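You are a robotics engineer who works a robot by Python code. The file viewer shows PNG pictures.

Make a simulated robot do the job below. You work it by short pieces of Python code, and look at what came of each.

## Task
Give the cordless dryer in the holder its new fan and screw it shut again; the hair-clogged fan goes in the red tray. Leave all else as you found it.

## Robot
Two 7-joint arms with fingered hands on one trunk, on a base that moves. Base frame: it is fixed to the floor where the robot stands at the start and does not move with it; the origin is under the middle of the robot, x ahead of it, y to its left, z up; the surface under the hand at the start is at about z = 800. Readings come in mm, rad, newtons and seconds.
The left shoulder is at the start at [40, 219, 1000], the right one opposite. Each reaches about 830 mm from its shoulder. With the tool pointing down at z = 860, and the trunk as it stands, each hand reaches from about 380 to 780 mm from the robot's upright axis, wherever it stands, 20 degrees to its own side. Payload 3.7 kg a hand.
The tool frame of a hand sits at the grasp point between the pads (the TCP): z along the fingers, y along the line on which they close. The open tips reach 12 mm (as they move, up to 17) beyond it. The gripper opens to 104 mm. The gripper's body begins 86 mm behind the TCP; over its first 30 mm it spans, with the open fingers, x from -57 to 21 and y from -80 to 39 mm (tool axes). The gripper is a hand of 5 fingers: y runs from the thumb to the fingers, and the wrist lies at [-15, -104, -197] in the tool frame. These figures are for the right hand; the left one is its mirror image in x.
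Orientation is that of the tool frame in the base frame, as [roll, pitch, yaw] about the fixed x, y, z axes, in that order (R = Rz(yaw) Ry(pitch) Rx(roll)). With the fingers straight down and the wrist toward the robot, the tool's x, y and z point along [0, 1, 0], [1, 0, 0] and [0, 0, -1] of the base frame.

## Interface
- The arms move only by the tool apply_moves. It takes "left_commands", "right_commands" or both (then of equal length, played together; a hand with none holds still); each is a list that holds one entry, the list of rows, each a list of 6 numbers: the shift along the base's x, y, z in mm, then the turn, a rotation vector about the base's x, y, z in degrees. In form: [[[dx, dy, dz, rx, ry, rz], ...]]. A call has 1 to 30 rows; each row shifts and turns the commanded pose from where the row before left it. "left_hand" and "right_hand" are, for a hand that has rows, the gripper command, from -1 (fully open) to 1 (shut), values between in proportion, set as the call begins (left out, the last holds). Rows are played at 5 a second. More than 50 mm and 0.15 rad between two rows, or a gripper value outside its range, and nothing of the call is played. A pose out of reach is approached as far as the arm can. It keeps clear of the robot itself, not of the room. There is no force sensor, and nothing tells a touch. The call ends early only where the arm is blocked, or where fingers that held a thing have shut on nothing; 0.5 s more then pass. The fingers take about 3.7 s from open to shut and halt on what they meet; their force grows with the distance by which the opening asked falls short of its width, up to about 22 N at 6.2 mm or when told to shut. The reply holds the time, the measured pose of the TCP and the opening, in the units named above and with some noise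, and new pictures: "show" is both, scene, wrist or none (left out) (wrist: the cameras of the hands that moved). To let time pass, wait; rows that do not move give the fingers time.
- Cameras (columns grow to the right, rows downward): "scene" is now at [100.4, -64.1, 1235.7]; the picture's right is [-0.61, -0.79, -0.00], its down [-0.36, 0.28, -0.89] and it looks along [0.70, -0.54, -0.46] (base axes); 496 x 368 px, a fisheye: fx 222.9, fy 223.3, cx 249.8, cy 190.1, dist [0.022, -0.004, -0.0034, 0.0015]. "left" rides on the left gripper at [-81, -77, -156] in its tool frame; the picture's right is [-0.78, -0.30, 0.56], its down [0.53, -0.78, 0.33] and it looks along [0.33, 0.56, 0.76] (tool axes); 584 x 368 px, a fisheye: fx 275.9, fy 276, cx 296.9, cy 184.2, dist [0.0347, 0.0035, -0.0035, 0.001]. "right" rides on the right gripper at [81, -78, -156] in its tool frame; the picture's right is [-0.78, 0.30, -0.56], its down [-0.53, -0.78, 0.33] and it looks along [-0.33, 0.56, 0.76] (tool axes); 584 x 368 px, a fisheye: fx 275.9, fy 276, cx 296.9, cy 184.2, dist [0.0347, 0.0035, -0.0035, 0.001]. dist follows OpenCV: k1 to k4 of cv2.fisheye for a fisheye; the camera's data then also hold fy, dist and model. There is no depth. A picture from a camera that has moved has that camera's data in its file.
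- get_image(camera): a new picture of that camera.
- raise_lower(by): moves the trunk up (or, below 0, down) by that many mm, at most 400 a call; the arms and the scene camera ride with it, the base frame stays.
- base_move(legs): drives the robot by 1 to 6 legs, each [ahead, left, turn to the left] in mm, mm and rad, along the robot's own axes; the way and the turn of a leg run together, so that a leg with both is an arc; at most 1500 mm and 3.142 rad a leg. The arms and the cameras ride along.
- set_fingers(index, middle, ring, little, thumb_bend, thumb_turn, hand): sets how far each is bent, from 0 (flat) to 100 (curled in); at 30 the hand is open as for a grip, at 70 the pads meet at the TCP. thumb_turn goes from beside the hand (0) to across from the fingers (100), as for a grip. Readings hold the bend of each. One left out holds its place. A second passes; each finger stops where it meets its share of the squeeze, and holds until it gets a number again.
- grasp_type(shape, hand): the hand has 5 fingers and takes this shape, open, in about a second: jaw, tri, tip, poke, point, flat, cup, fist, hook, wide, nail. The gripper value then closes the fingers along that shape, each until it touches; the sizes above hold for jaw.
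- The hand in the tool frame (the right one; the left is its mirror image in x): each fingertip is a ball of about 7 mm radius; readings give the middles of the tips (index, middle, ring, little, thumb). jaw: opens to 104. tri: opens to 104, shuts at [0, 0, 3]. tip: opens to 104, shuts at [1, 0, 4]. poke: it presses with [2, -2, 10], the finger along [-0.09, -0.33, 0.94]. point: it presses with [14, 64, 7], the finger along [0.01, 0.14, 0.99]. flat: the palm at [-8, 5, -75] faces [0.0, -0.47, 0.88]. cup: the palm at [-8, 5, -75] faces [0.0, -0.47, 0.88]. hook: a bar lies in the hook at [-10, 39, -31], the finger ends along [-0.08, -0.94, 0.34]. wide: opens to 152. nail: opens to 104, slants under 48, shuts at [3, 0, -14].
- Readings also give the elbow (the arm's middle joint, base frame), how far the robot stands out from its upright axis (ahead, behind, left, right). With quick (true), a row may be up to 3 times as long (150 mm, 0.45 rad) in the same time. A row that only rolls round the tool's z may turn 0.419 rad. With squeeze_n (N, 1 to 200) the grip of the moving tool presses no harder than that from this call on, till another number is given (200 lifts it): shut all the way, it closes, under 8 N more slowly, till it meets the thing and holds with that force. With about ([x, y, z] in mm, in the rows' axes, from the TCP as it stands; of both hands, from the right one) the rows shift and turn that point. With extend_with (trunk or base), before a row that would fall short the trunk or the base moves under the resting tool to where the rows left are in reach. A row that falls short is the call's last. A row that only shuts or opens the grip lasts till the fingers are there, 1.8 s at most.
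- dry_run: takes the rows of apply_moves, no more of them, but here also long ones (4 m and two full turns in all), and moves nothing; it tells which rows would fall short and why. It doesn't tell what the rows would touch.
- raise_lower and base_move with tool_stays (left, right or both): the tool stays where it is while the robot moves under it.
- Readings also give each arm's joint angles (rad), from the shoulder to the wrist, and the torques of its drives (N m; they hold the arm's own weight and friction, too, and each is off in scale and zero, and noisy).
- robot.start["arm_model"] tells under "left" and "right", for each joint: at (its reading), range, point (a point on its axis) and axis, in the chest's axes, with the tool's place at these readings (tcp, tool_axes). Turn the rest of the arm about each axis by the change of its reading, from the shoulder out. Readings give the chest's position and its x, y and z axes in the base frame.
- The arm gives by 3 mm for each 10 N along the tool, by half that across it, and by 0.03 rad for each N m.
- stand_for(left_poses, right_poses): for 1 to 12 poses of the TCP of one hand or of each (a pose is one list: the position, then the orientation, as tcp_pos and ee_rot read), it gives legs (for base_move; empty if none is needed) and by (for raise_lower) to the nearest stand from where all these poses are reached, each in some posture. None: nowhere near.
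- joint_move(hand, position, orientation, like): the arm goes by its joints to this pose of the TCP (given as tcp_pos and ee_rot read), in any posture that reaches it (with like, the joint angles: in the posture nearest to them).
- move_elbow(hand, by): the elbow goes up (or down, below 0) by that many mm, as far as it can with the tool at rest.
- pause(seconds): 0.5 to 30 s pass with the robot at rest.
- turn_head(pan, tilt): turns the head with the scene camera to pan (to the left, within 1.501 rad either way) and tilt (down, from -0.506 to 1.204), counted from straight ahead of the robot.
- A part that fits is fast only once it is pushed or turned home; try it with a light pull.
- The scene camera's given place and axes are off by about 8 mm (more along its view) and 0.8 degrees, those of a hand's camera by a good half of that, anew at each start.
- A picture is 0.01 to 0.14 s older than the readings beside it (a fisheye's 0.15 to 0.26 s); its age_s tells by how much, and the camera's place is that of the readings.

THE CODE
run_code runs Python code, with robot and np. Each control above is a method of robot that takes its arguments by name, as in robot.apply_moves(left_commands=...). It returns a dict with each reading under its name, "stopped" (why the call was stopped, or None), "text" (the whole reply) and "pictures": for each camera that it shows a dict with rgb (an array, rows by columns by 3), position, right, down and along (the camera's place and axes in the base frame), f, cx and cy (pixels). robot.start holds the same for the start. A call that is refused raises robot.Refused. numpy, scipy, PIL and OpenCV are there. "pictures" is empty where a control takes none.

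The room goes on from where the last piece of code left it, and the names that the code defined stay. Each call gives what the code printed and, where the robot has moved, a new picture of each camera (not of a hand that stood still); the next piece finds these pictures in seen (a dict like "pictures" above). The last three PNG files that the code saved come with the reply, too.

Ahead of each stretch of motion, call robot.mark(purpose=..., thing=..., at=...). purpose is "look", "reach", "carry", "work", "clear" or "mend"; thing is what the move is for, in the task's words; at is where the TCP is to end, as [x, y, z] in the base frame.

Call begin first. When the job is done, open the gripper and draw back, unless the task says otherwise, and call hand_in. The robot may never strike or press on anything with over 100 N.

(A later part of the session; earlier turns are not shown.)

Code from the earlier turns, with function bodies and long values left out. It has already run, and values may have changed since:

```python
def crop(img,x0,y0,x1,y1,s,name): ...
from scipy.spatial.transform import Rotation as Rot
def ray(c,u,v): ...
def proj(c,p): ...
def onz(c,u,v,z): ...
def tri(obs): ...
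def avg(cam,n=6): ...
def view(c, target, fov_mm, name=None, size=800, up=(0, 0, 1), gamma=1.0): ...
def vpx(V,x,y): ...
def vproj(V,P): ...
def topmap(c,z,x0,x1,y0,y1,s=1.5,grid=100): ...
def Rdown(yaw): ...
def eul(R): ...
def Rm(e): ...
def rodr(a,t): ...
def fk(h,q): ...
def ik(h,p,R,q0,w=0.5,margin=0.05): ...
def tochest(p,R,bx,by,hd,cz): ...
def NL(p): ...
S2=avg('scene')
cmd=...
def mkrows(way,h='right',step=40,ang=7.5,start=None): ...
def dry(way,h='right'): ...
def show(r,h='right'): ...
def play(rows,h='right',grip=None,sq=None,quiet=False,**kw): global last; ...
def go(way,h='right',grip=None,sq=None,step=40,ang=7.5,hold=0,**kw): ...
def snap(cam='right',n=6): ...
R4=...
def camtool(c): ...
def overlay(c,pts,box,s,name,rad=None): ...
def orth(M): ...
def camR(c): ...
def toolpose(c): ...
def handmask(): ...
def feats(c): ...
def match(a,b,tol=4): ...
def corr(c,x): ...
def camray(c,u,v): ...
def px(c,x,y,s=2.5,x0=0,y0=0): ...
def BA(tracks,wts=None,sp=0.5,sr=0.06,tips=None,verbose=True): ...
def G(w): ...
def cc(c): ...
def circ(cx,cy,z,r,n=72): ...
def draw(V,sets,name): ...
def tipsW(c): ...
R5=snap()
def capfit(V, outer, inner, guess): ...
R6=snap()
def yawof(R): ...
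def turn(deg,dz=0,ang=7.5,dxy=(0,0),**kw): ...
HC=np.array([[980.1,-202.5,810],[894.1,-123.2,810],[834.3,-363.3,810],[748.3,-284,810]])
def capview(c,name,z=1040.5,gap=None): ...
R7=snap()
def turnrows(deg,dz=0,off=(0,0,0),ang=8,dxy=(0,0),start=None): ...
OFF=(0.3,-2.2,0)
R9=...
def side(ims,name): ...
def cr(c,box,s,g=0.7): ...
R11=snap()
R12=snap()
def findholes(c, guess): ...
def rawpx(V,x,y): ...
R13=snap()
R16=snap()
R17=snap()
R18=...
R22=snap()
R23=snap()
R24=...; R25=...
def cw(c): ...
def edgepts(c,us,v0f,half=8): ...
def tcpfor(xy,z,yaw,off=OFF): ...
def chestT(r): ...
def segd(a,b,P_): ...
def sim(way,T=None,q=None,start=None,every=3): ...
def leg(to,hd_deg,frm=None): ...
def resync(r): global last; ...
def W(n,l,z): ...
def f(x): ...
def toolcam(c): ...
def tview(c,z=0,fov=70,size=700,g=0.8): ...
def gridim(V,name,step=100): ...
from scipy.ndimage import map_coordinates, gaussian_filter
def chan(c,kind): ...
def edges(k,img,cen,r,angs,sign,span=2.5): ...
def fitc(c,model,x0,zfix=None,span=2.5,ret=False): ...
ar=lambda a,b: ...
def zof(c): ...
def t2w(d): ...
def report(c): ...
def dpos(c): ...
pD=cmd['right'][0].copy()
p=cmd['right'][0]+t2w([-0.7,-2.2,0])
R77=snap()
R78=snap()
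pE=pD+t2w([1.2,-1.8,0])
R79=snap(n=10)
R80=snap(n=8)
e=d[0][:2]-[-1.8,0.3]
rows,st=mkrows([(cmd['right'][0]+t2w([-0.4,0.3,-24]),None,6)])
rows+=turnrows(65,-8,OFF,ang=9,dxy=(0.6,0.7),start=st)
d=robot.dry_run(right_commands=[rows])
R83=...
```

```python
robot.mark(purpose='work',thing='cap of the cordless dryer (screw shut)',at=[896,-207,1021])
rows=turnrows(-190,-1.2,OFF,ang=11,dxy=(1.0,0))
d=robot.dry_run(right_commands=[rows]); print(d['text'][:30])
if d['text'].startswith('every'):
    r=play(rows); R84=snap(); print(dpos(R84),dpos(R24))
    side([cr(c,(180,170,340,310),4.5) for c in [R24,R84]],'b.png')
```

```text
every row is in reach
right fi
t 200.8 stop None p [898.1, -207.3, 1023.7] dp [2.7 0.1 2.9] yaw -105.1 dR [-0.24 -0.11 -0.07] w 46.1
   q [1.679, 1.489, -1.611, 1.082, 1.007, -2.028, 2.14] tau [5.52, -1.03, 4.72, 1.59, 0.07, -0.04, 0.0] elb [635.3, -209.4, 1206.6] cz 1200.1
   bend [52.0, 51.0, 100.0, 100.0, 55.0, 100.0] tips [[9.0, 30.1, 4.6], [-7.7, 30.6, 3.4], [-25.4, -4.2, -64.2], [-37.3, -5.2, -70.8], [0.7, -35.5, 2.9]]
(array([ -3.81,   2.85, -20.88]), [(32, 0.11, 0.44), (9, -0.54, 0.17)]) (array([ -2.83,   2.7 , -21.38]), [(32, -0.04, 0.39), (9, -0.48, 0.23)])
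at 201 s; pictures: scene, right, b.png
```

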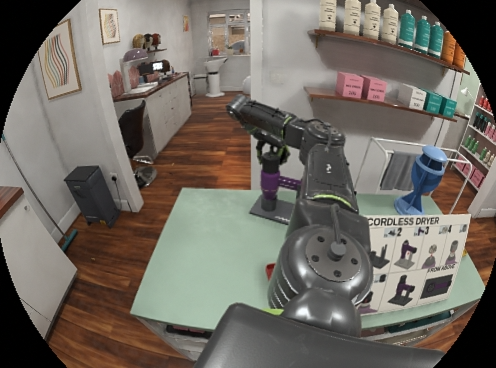

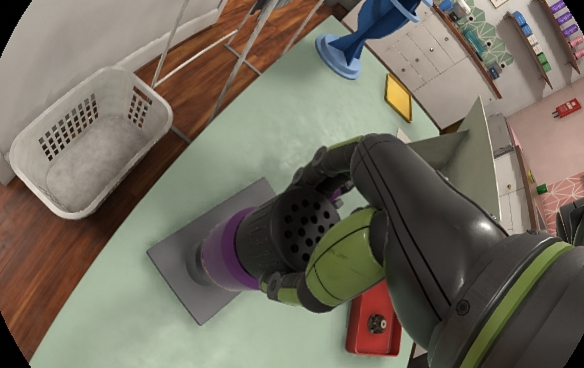

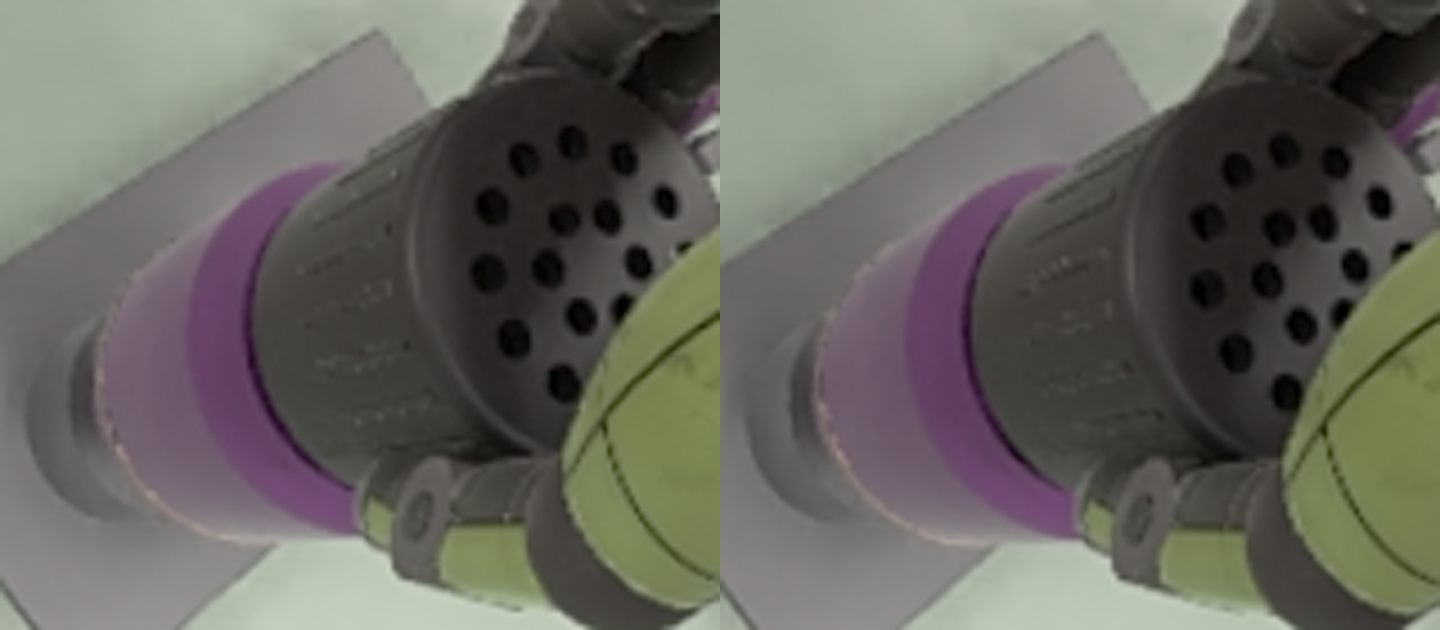

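```python
def holefit(c,z=20,x0=(-2,0.4)):
    # centre (toolcam frame) and phase mod 60 of the cap's hole pattern
    k=toolcam(c); img=gaussian_filter(c['rgbf'].mean(2),1.2); img=np.log(img+8); img=img-gaussian_filter(img,4)
    def pts(x):
        a=np.radians(x[2]+30*np.arange(12)); b=np.radians(x[2]+PH+60*np.arange(6))
        P_=np.r_[np.c_[18*np.cos(a),18*np.sin(a)],np.c_[8.1*np.cos(b),8.1*np.sin(b)]]+x[:2]
        return np.c_[P_,np.full(18,z)]
    def cost(x):
        P_=pts(x); uv=proj(k,P_); w=np.clip((P_[:,1]+11)/4,0,1); return (w*map_coordinates(img,[uv[:,1],uv[:,0]],order=1)).sum()/w.sum()
    from scipy.optimize import minimize
    best=min(([x0[0]+dx,x0[1]+dy,a] for dx in np.arange(-3,3.1,1.5) for dy in np.arange(-3,3.1,1.5) for a in range(0,60,5)),key=lambda x:cost(np.array(x)))
    s=minimize(cost,best,method='Nelder-Mead',options=dict(initial_simplex=np.array(best)+np.r_[np.zeros((1,3)),np.diag([.7,.7,2])]))
    return np.round([s.x[0],s.x[1],s.x[2]%60,(s.x[2]+yawof(c['cmd'][1]))%60,s.fun],2)
PH=30
for c in [R5,R6,R9,R12,R17,R23,R24,R25,R83,R84]: print(holefit(c))
robot.mark(purpose='work',thing='cap of the cordless dryer (new grip to screw)',at=[896,-203,1022])
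r=play([[0,0,1.5,0,0,0]],quiet=True)
r=play([[0.]*6],grip=G(77),quiet=True)
r=robot.move_elbow(hand='right',by=70); last=r; show(r)
R85=snap(); print(holefit(R85))
rows=turnrows(190,0,OFF,ang=15,dxy=(-1.0,0))
d=robot.dry_run(right_commands=[rows]); print(d['text'][:30])
if d['text'].startswith('every'):
    r=play(rows); R86=snap(); print(holefit(R86))
    side([cr(c,(180,170,340,310),4.5) for c in [R22,R86]],'b.png')
```

```text
[ 3.34 -0.57  3.37 18.37 -0.71]
[-3.200e-01  1.000e-02  3.480e+00  1.848e+01 -7.000e-01]
[-0.29 -0.14  3.68 28.68 -0.75]
[-0.03  2.16 13.27 28.27 -0.71]
[ 1.35  0.   22.36 37.36 -0.65]
[-0.31  0.3  31.81 46.81 -0.77]
[-0.21  0.32 33.08 48.08 -0.75]
[-0.1   0.17 31.08 56.08 -0.62]
[-1.43  0.44 34.83 59.83 -0.7 ]
[-1.35  0.27 36.39 51.39 -0.76]
t 204.2 stop None p [896.7, -207.2, 1021.4] dp [ 1.3  0.2 -0.9] yaw -105.1 dR [-0.13 -0.14 -0.07] w 78.5
   q [2.445, 1.45, -2.529, 1.091, 1.178, -1.944, 2.196] tau [6.41, -12.13, 5.48, -0.35, -0.68, -0.42, 0.01] elb [631.8, -211.5, 1228.4] cz 1200.8
   bend [40.0, 40.0, 95.0, 96.0, 40.0, 99.0] tips [[8.5, 46.1, 4.0], [-9.4, 45.8, 3.7], [-25.2, -6.6, -55.7], [-36.1, -7.9, -61.0], [-0.3, -47.1, 3.1]]
[ 2.31 -0.9  36.17 51.17 -0.7 ]
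every row is in reach
right fi
t 208.2 stop None p [896.1, -203.3, 1021.0] dp [ 0.4 -0.1 -1.3] yaw 85.2 dR [0.1  0.11 0.21] w 78.5
   q [2.323, 1.611, -2.098, 0.585, 2.019, -1.7, -1.58] tau [3.97, -12.19, 4.43, 1.72, 0.6, -0.08, 0.06] elb [612.1, -237.3, 1196.5] cz 1200.6
   bend [40.0, 40.0, 95.0, 96.0, 40.0, 99.0] tips [[8.5, 46.1, 4.0], [-9.4, 45.8, 3.7], [-25.2, -6.6, -55.7], [-36.1, -7.9, -61.0], [-0.3, -47.1, 3.1]]
[-1.330e+00 -4.000e-02  2.564e+01  5.064e+01 -6.100e-01]
at 208 s; pictures: scene, right, b.png
```

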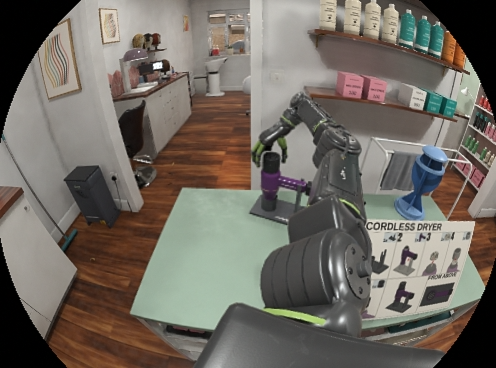

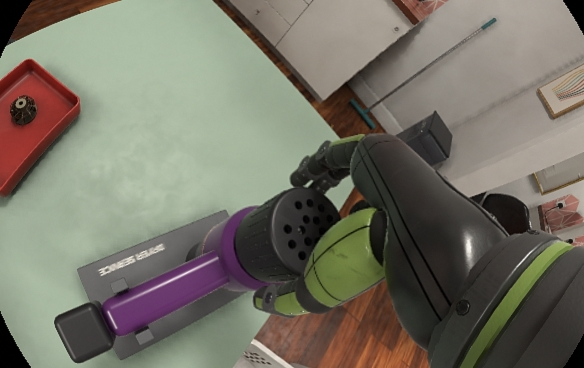

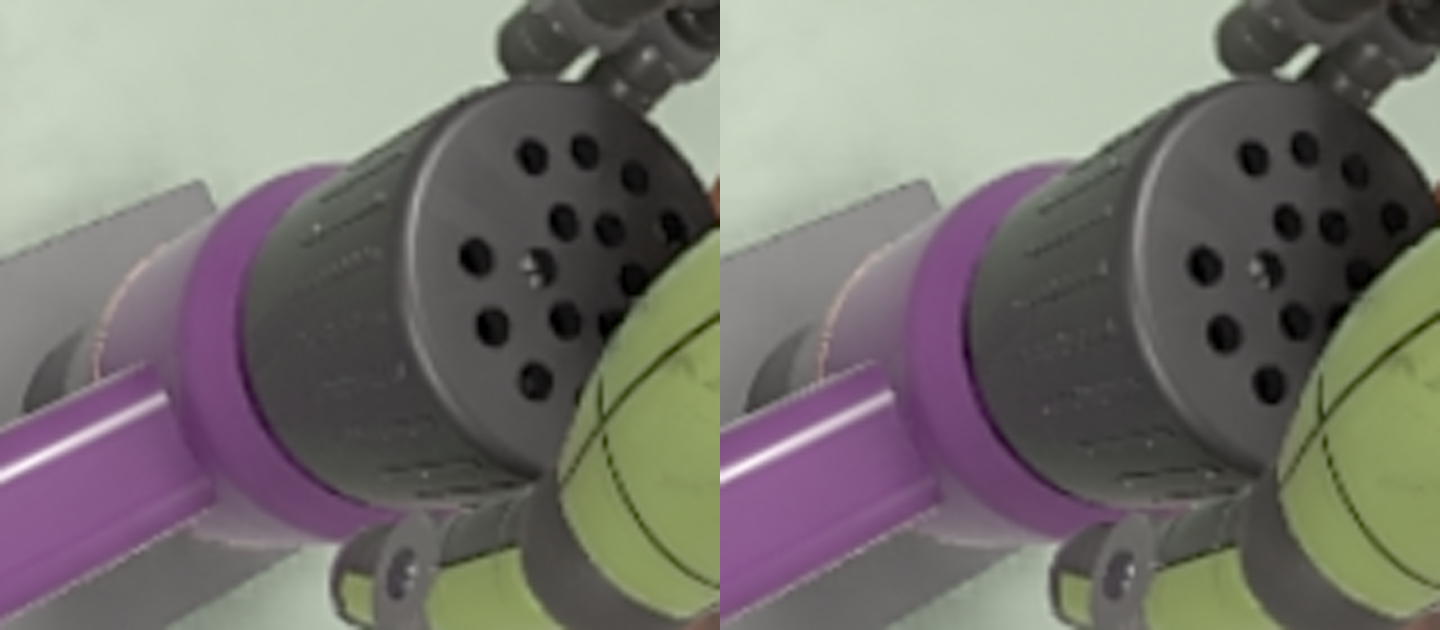

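```python
def stroke(deg,dz=-2.5):
    rows=turnrows(deg,dz,OFF,ang=11,dxy=(0.5*deg/-185,-1.0*deg/-185))
    d=robot.dry_run(right_commands=[rows]); print(d['text'][:22])
    assert d['text'].startswith('every'), d['text']
    robot.mark(purpose='work',thing='cap of the cordless dryer (screw shut)',at=[896,-207,float(cmd['right'][0][2]+dz)])
    play([[0,0,-0.3,0,0,0]]*4,grip=1,quiet=True); a=snap()
    r=play(rows); b=snap(); assert not r['stopped']
    print(holefit(a),holefit(b)); return a,b
def regrip(deg,up=2.5):
    robot.mark(purpose='work',thing='cap of the cordless dryer (new grip to screw)',at=[896,-203,float(cmd['right'][0][2]+up)])
    play([[0.]*6],grip=G(77),quiet=True); a=snap()
    rows=turnrows(deg,up,OFF,ang=15,dxy=(-0.5*deg/185,1.0*deg/185))
    d=robot.dry_run(right_commands=[rows]); assert d['text'].startswith('every'), d['text']
    r=play(rows); b=snap(); print(holefit(a),holefit(b)); return a,b
R87,R88=stroke(-185)
R89,R90=regrip(185)
side([cr(c,(180,170,340,310),3.3) for c in [R84,R18,R88]],'a.png')
side([cr(c,(180,170,340,310),3.3) for c in [R86,R16,R90]],'b.png')
```

```text
every row is in reach

t 214.1 stop None p [895.3, -207.8, 1019.1] dp [0.2 0.6 0.5] yaw -99.9 dR [-0.4  -0.1   0.14] w 47.1
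   q [2.107, 1.531, -2.075, 1.176, 1.03, -1.984, 2.119] tau [5.51, -8.0, 5.27, 0.82, -0.31, -0.29, -0.03] elb [626.2, -224.7, 1207.6] cz 1200.4
   bend [53.0, 53.0, 100.0, 100.0, 52.0, 99.0] tips [[9.0, 29.0, 4.1], [-9.7, 29.2, 3.5], [-25.4, -4.1, -64.8], [-36.4, -5.6, -70.6], [1.8, -38.5, 3.5]]
[-1.51 -1.32 26.23 51.23 -0.57] [-1.04 -1.7  26.81 46.81 -0.74]
t 220.0 stop None p [896.4, -203.4, 1020.6] dp [ 0.7 -0.2 -0.5] yaw 84.9 dR [ 0.32  0.03 -0.13] w 76.8
   q [2.292, 1.609, -2.077, 0.583, 2.03, -1.695, -1.578] tau [4.01, -11.23, 4.04, 2.08, 0.57, 0.07, 0.06] elb [616.2, -239.3, 1196.7] cz 1199.8
   bend [40.0, 40.0, 95.0, 96.0, 40.0, 99.0] tips [[9.9, 46.2, 3.6], [-9.2, 46.9, 4.3], [-24.9, -7.4, -55.4], [-37.0, -8.2, -61.7], [0.2, -47.4, 2.6]]
[ 2.07 -0.4  25.36 45.36 -0.75] [-2.77  1.33 18.97 43.97 -0.82]
at 220 s; pictures: scene, a.png, b.png
```

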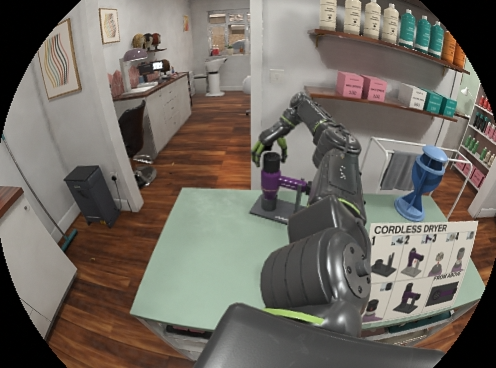

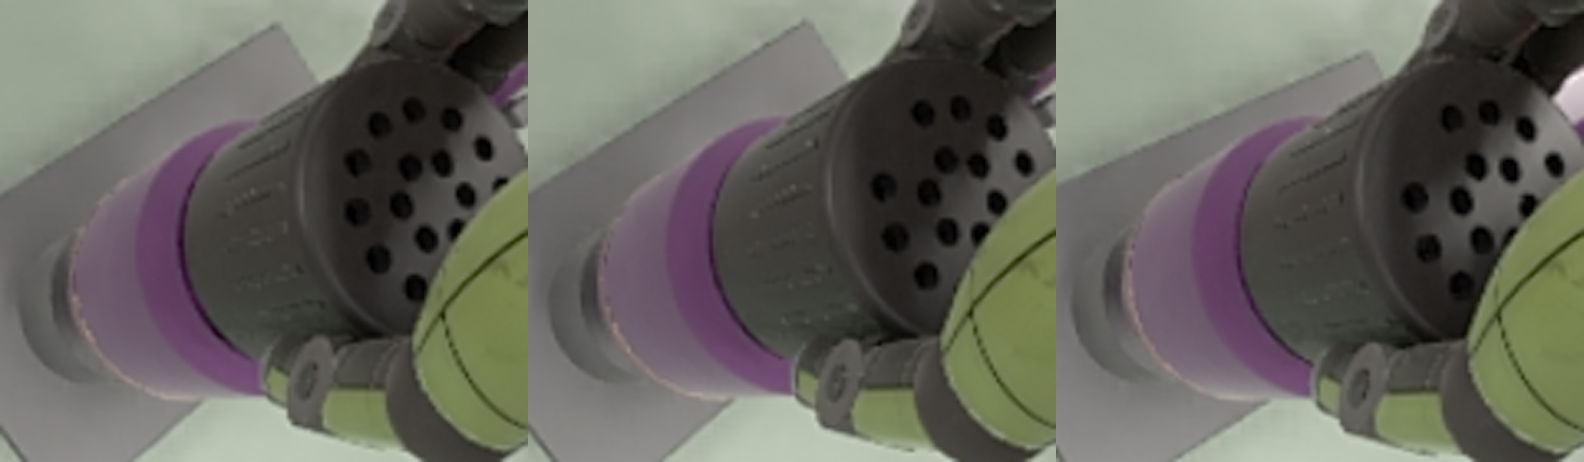

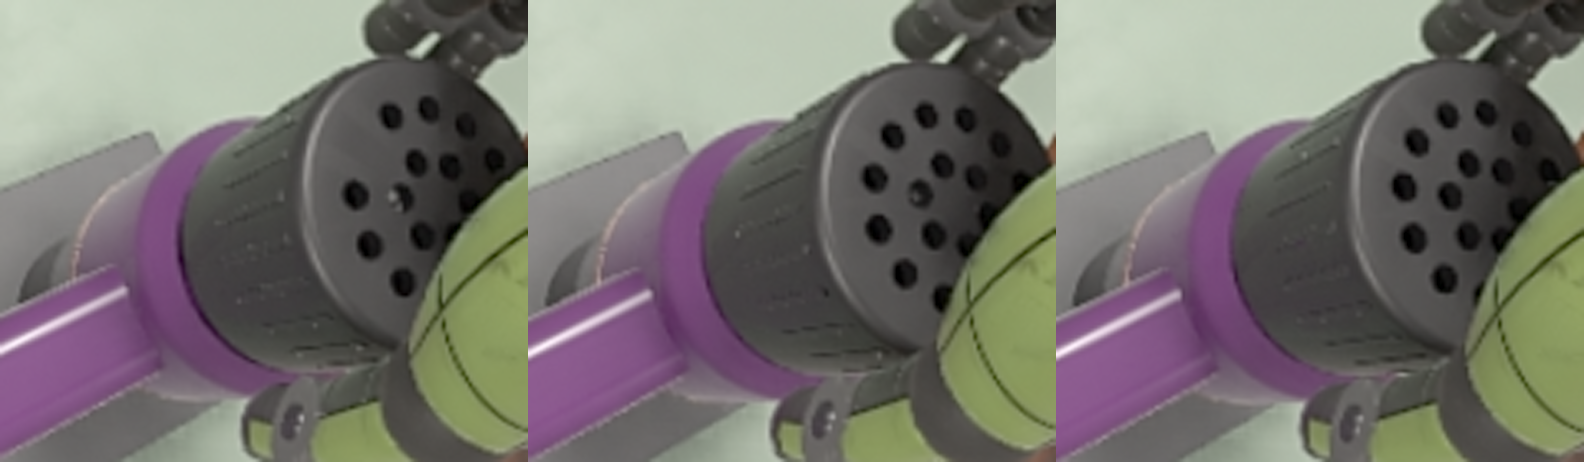

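```python
R91,R92=stroke(-187,dz=-3)
R93,R94=regrip(187,up=3)
side([cr(c,(180,170,340,310),3.3) for c in [R88,R13,R92]],'a.png')
side([cr(c,(180,170,340,310),3.3) for c in [R90,R11,R94]],'b.png')
```

```text
every row is in reach

t 226.4 stop None p [895.4, -207.5, 1018.2] dp [0.4 0.9 1.3] yaw -102.0 dR [-0.43 -0.2   0.02] w 46.8
   q [2.079, 1.513, -2.065, 1.145, 1.049, -1.983, 2.142] tau [4.58, -6.79, 4.08, 0.52, 0.25, -0.02, -0.09] elb [630.7, -217.0, 1210.1] cz 1200.6
   bend [53.0, 53.0, 100.0, 100.0, 53.0, 100.0] tips [[8.8, 29.1, 4.5], [-8.5, 29.2, 3.8], [-25.3, -3.1, -66.6], [-36.5, -6.3, -70.5], [-0.3, -37.3, 3.5]]
[-2.89  0.69 18.38 43.38 -0.76] [-1.93  0.42 17.9  35.9  -0.75]
t 231.6 stop None p [896.9, -203.1, 1019.4] dp [ 1.2  0.1 -0.5] yaw 85.0 dR [ 0.44  0.02 -0.02] w 78.2
   q [2.3, 1.602, -2.115, 0.567, 2.059, -1.688, -1.593] tau [4.23, -11.3, 4.1, 1.85, 0.64, -0.09, 0.07] elb [616.2, -237.9, 1198.4] cz 1200.9
   bend [40.0, 40.0, 95.0, 96.0, 40.0, 99.0] tips [[9.3, 46.2, 4.1], [-9.4, 47.4, 3.9], [-25.3, -6.7, -56.0], [-36.4, -8.1, -61.0], [0.1, -45.8, 3.2]]
[ 1.45 -0.82 19.39 37.39 -0.67] [-3.49  1.11 11.61 36.61 -0.71]
at 232 s; pictures: scene, a.png, b.png
```

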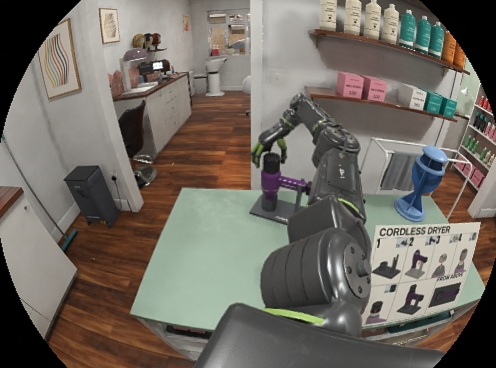

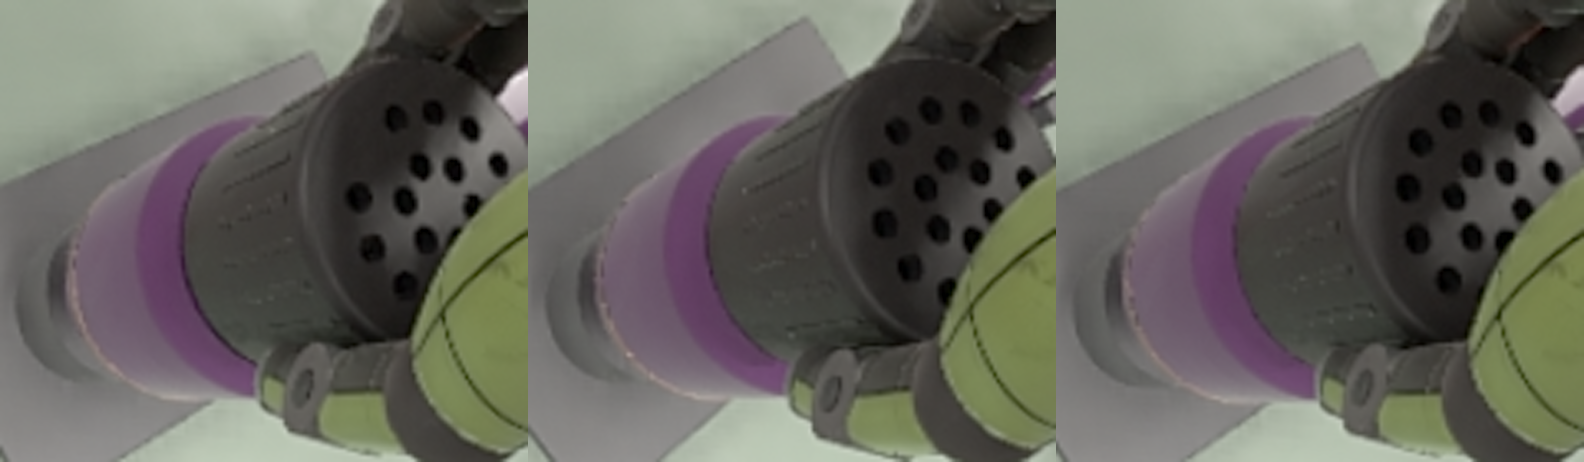

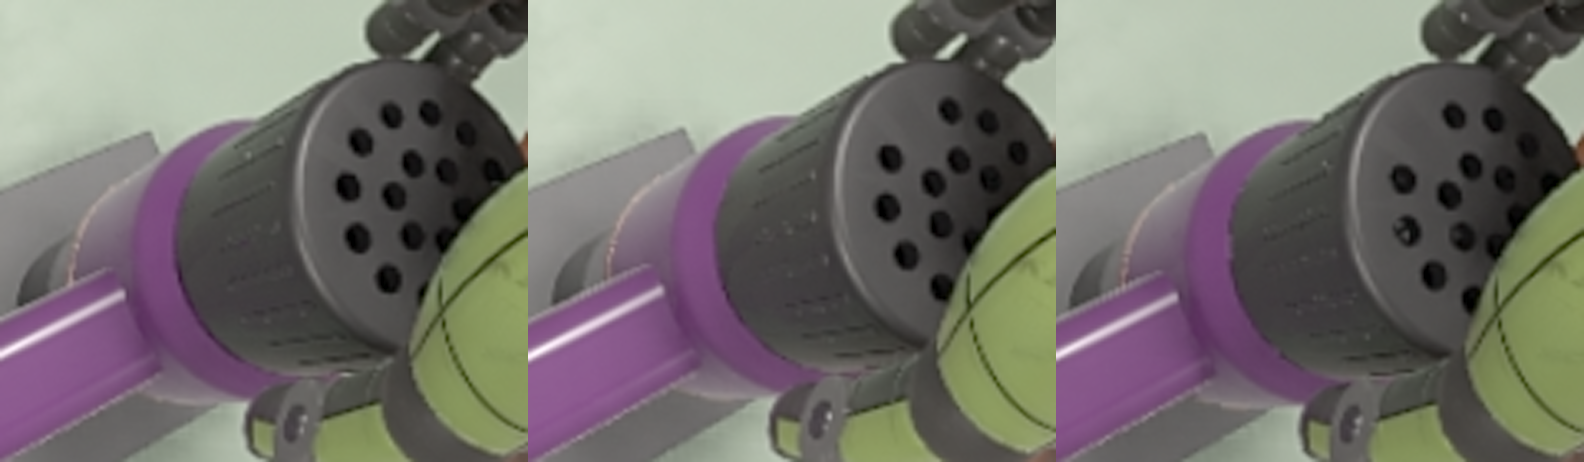

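```python
S29=snap('scene')
robot.mark(purpose='work',thing='cap of the cordless dryer (screw shut)',at=[896,-209,1016])
rows=turnrows(-145,-2.5,OFF,ang=11,dxy=(0.4,-0.8))
d=robot.dry_run(right_commands=[rows]); assert d['text'].startswith('every')
play([[0.4,-1.8,-0.8,0,0,0]]+[[0.]*6]*3,grip=1,quiet=True); R95=snap(); h0=holefit(R95); print(h0)
r=play(rows); R96=snap(); h=holefit(R96); print(h)
steps=[R96]
def lag(r): return Rot.from_matrix(Rm(r['right_ee_rot'])@cmd['right'][1].T).as_rotvec(degrees=True)[2]
for k in range(4):
    if (h[2]-h0[2]+30)%60-30>2.5 or lag(r)>0.7 or abs(r['right_joint torques'][6])>0.35: print('resistance'); break
    r=play(turnrows(-11,-0.1,OFF,ang=5.5)); c=snap(); steps.append(c); h=holefit(c); print(h)
S30=snap('scene')
side([view(s,[880,-230,920],340,size=600)['im'] for s in [S29,S30]],'a.png')
overlay(cw(steps[-1]),HC,(100,130,400,368),4,'c.png',3)
```

```text
[ 0.47  0.09 11.28 36.28 -0.71]
t 237.0 stop None p [897.3, -208.5, 1015.6] dp [ 0.4  1.5 -1. ] yaw -60.2 dR [-0.5  -0.35 -0.21] w 47.1
   q [2.122, 1.787, -1.939, 1.534, 0.782, -1.759, 1.545] tau [2.89, -6.72, 5.62, 0.68, -0.54, -0.62, -0.06] elb [579.1, -270.9, 1170.7] cz 1200.8
   bend [51.0, 51.0, 100.0, 100.0, 57.0, 100.0] tips [[8.9, 31.6, 3.6], [-8.1, 31.3, 4.5], [-24.6, -4.1, -66.1], [-36.4, -6.1, -71.4], [-1.7, -34.9, 2.6]]
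[ 1.14 -0.26 13.38 13.38 -0.65]
t 237.8 stop None p [897.2, -208.8, 1015.6] dp [ 0.7  1.3 -0.9] yaw -70.7 dR [-0.15 -0.54  0.31] w 47.0
   q [2.11, 1.726, -1.962, 1.461, 0.822, -1.829, 1.709] tau [2.59, -6.65, 5.21, 0.21, -0.6, -0.6, 0.15] elb [593.1, -263.9, 1179.8] cz 1200.8
   bend [51.0, 51.0, 100.0, 100.0, 55.0, 100.0] tips [[8.9, 31.6, 3.6], [-8.1, 31.3, 4.5], [-24.6, -4.1, -66.1], [-36.4, -6.1, -71.4], [-1.7, -34.9, 2.6]]
[ 1.12 -0.08 14.91  3.91 -0.68]
resistance
at 238 s; pictures: scene, right, a.png, c.png
```

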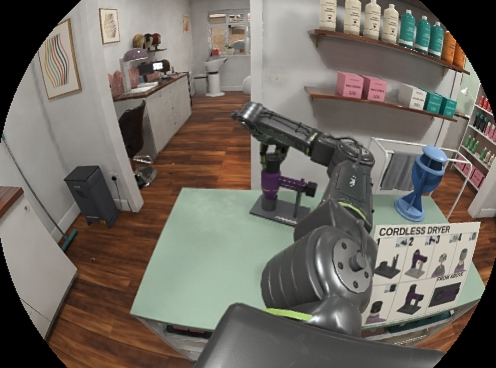

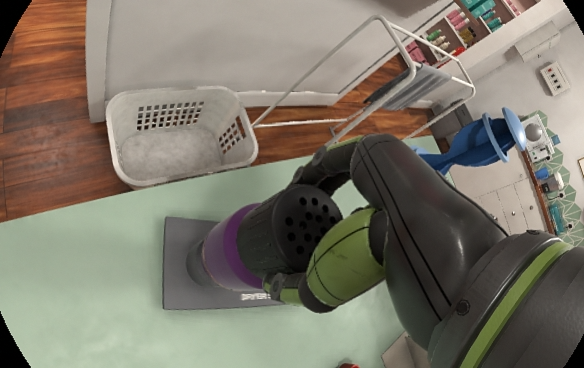

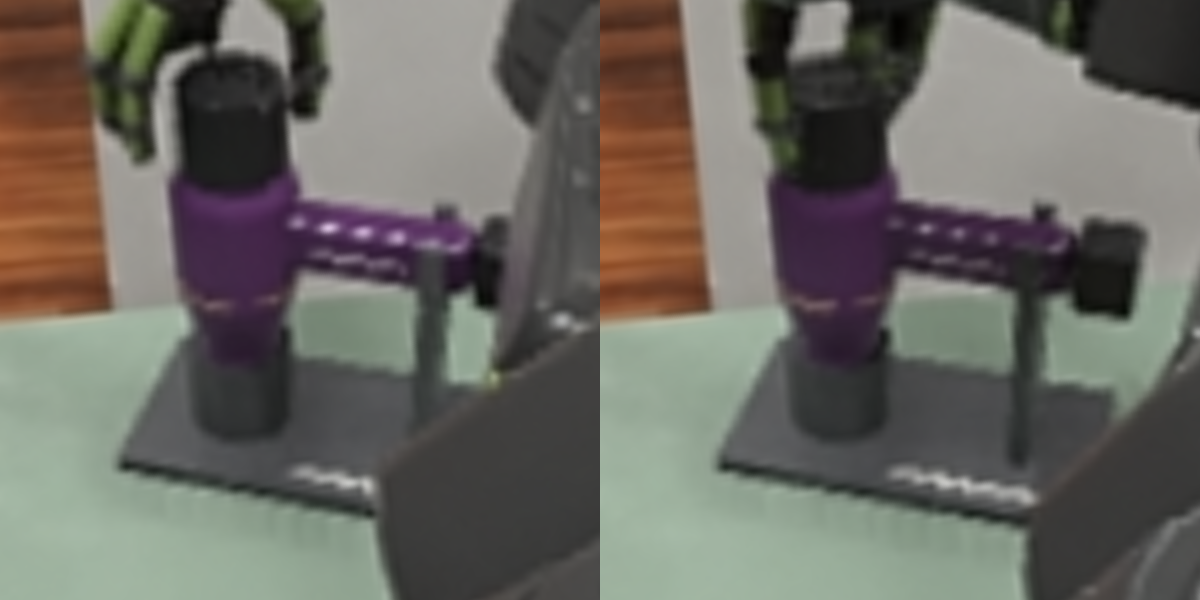

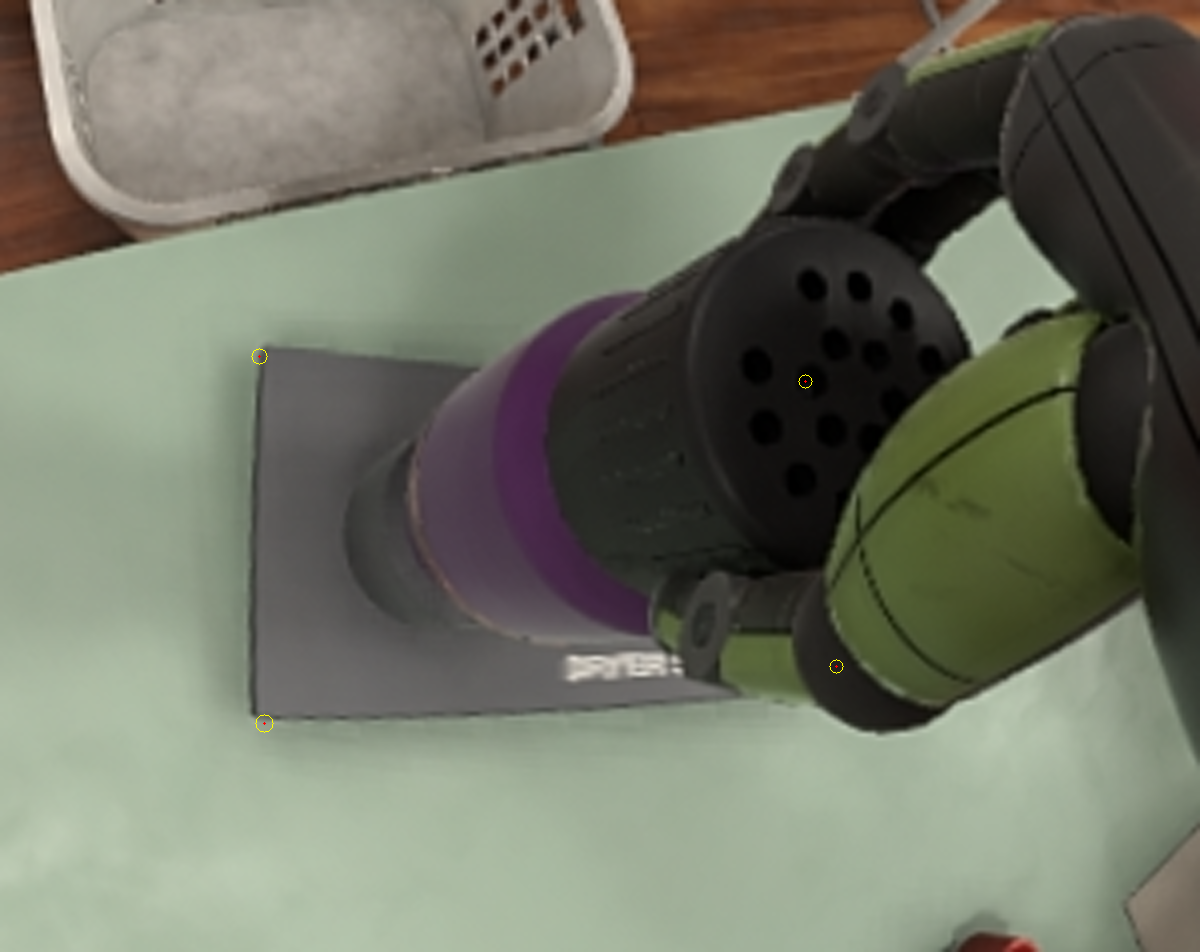

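```python
r=play(turnrows(-8,-0.8,OFF,ang=2.7)); R97=snap(); print(holefit(R97)); S31=snap('scene')
side([view(s,[880,-230,920],340,size=520)['im'] for s in [S29,S30,S31]],'a.png')
def tm(c): return topmap(cw(c),808,700,1120,-450,50,0.8,1000)
side([tm(c) for c in [steps[-1],R97]],'b.png')
```

```text
t 238.6 stop None p [896.0, -207.3, 1015.3] dp [-0.2  2.8 -0.4] yaw -78.7 dR [-0.15 -0.03  0.29] w 46.9
   q [2.094, 1.67, -1.981, 1.391, 0.871, -1.88, 1.826] tau [3.02, -6.08, 4.69, 0.27, -0.33, -0.59, 0.19] elb [602.7, -252.1, 1185.0] cz 1200.8
   bend [50.0, 51.0, 100.0, 100.0, 58.0, 100.0] tips [[10.6, 31.4, 4.0], [-9.1, 31.5, 3.8], [-24.6, -4.1, -66.1], [-36.4, -6.1, -71.4], [-1.7, -34.9, 2.6]]
[ 1.81  0.43 15.02 56.02 -0.81]
at 239 s; pictures: scene, right, a.png, b.png
```

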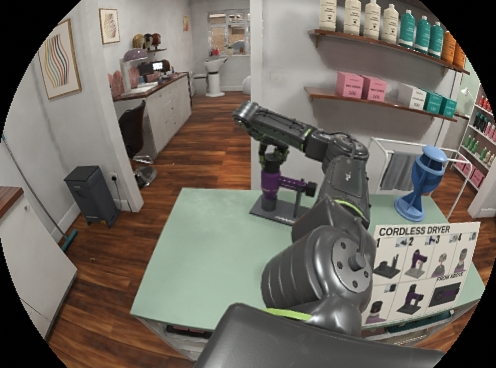

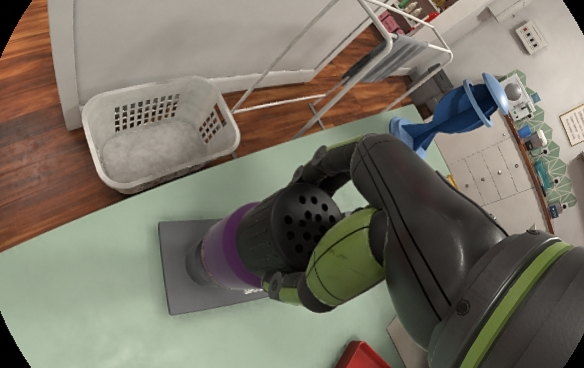

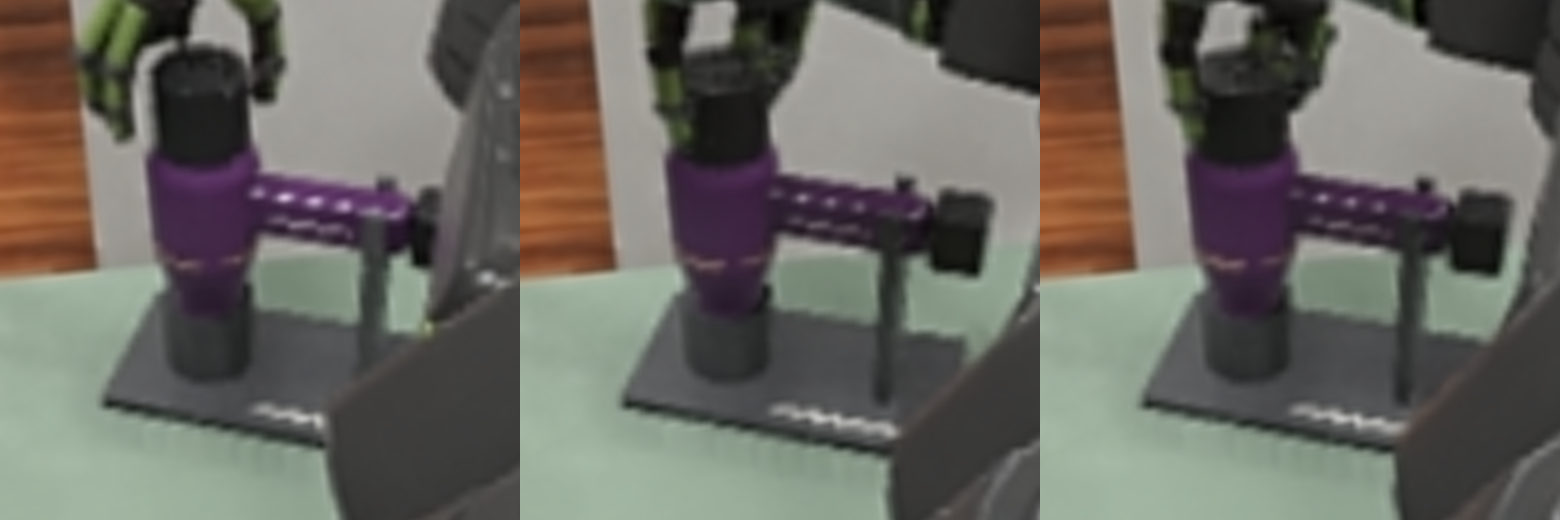

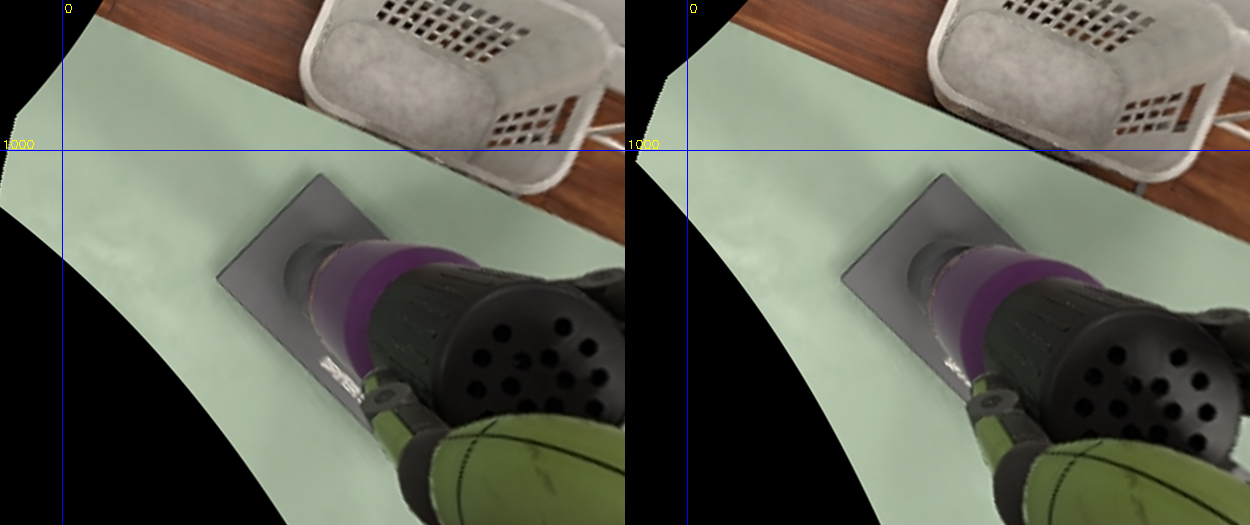

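```python
def lineang(c,a,b,z,sign,span=12):
    k=cw(c); img=gaussian_filter(c['rgbf'][...,1],0.5); a=np.array(a,float); b=np.array(b,float); t=(b-a)/np.linalg.norm(b-a); n=np.array([-t[1],t[0]])
    ss=np.linspace(0,np.linalg.norm(b-a),25); rr=np.arange(-span,span,0.25); o=[]
    for s in ss:
        uv=proj(k,np.c_[a+s*t+rr[:,None]*n,np.full(len(rr),z)]); v=map_coordinates(img,[uv[:,1],uv[:,0]],order=1)
        g=np.abs(np.gradient(gaussian_filter(v,4))); i=np.argmax(g); w=np.clip(g-0.6*g[i],0,None); o.append((w*rr).sum()/w.sum())
    m,c0=np.polyfit(ss,o,1); return np.degrees(np.arctan2(t[1],t[0])+np.arctan(m))
def holderang(c): return round(lineang(c,[968,-191.5],[906,-134],806,1)-lineang(c,[1000,-275],[1075,-100],800,1,span=20),2)
print([holderang(c) for c in [R5,R7,R84,R92,R96,steps[-1],R97]])
a0=holderang(R97); hp=holefit(R97)
for k in range(3):
    rows=turnrows(-8.5,-1.5 if k==0 else -0.2,OFF,ang=2.9)
    d=robot.dry_run(right_commands=[rows]); assert d['text'].startswith('every')
    r=play(rows); c=snap(); steps.append(c); h=holefit(c); a=holderang(c); print(h,a)
    if (h[2]-hp[2]+30)%60-30>3 or abs(a-a0)>2.5: print('gives'); break
    hp=h
S32=snap('scene')
side([view(s,[880,-230,920],340,size=520)['im'] for s in [S29,S31,S32]],'a.png')
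```

```text
[np.float64(68.86), np.float64(69.06), np.float64(68.79), np.float64(68.84), np.float64(68.73), np.float64(68.8), np.float64(68.84)]
t 239.4 stop None p [895.7, -208.4, 1015.4] dp [-0.1  1.7  1.2] yaw -86.4 dR [-0.15  0.05  1.11] w 46.0
   q [2.073, 1.614, -2.0, 1.311, 0.93, -1.915, 1.941] tau [3.83, -5.67, 4.73, 0.18, -0.31, -0.34, 0.46] elb [613.3, -241.1, 1197.0] cz 1201.6
   bend [51.0, 51.0, 100.0, 100.0, 58.0, 100.0] tips [[10.6, 31.4, 4.0], [-7.9, 31.7, 3.9], [-24.6, -4.1, -66.1], [-36.4, -6.1, -71.4], [-5.2, -34.1, 1.7]]
[ 2.28  0.3  23.37 55.87 -0.81] 68.83
gives
at 239 s; pictures: scene, right, a.png
```

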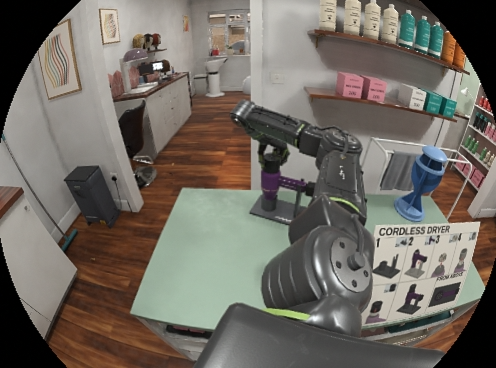

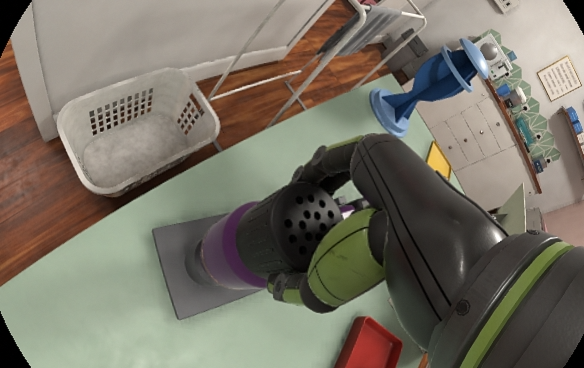

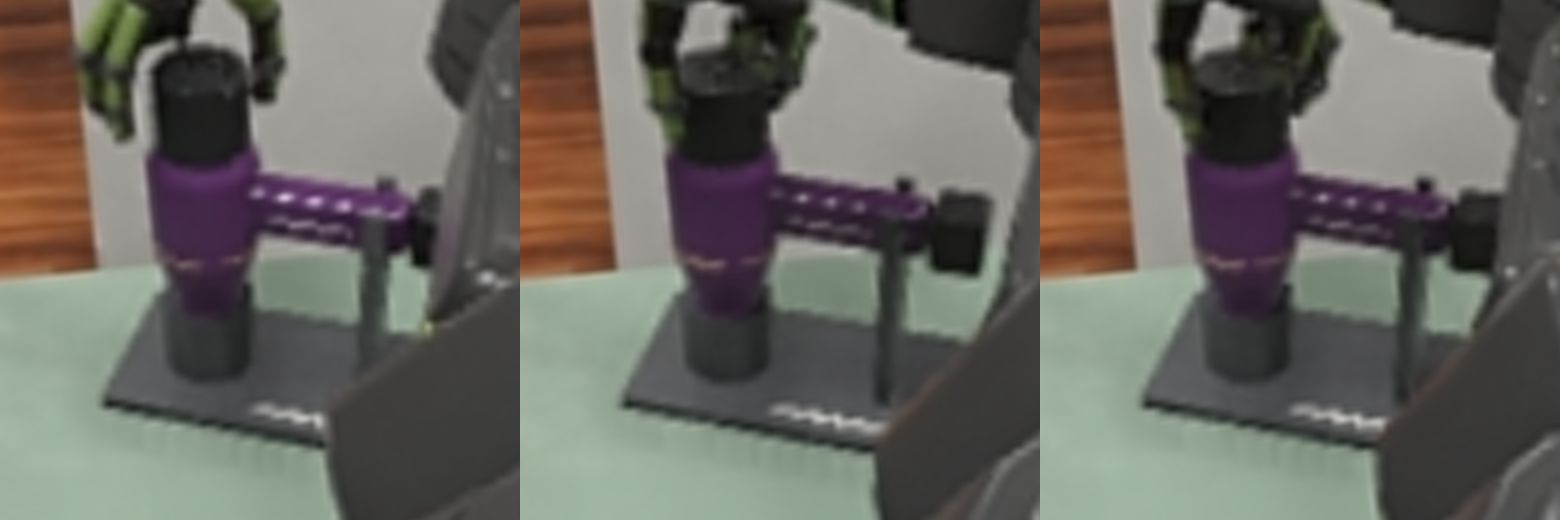

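```python
p=cmd['right'][0]
way=[(p+[0,0,18],Rdown(-72),9),(p+[0,0,60],Rdown(-48),14),([810,-90,1150],Rdown(0))]
d=dry(way)
if d['text'].startswith('every'):
    robot.mark(purpose='clear',thing='cap of the cordless dryer',at=[810,-90,1150])
    r=play([[0.]*6],grip=G(84),quiet=True); R98=snap(); print(holefit(R98))
    r=go(way[:2],grip=-1,quiet=True); R99=snap()
    r=go(way[2:])
    R100=snap(); S33=snap('scene',10)
    print(holderang(R98),holderang(R99))
    side([view(s,[880,-230,920],340,size=700)['im'] for s in [S2,S33]],'a.png')
    side([view(cw(c),[897,-206,1000],150,size=520,gamma=0.7)['im'] for c in [R4,R98,R99]],'b.png')
    crop(S33['rgb'],0,0,496,368,3,'c.png')
```

```text
7 every row is in reach
right fingertips at the last pose, as now bent (base frame): [[843.0, -79.0, 1144.0], [843.0, -97.0, 1144.0], [807.0, -114.0, 1214.0], [805.0, -126.0, 1219.0], [777.0, -94.0, 1146.0]]
[ 2.88 -2.23 28.39  0.89 -0.82]
t 245.2 stop None p [809.9, -90.0, 1147.4] dp [-0.1  0.  -2.6] yaw -0.0 dR [-0.11 -0.03 -0.05] w 102.4
   q [2.3, 1.855, -1.588, 1.97, 1.103, -1.848, 0.73] tau [2.93, -9.24, 5.33, 0.81, -0.5, 0.56, -0.04] elb [567.4, -280.5, 1153.5] cz 1200.0
   bend [31.0, 30.0, 95.0, 97.0, 30.0, 97.0] tips [[9.0, 58.6, 2.5], [-9.2, 58.2, 3.3], [-25.3, -7.6, -55.3], [-35.6, -9.3, -62.1], [0.2, -60.1, 2.7]]
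68.73 68.55
at 245 s; pictures: scene, right, a.png, b.png, c.png
```

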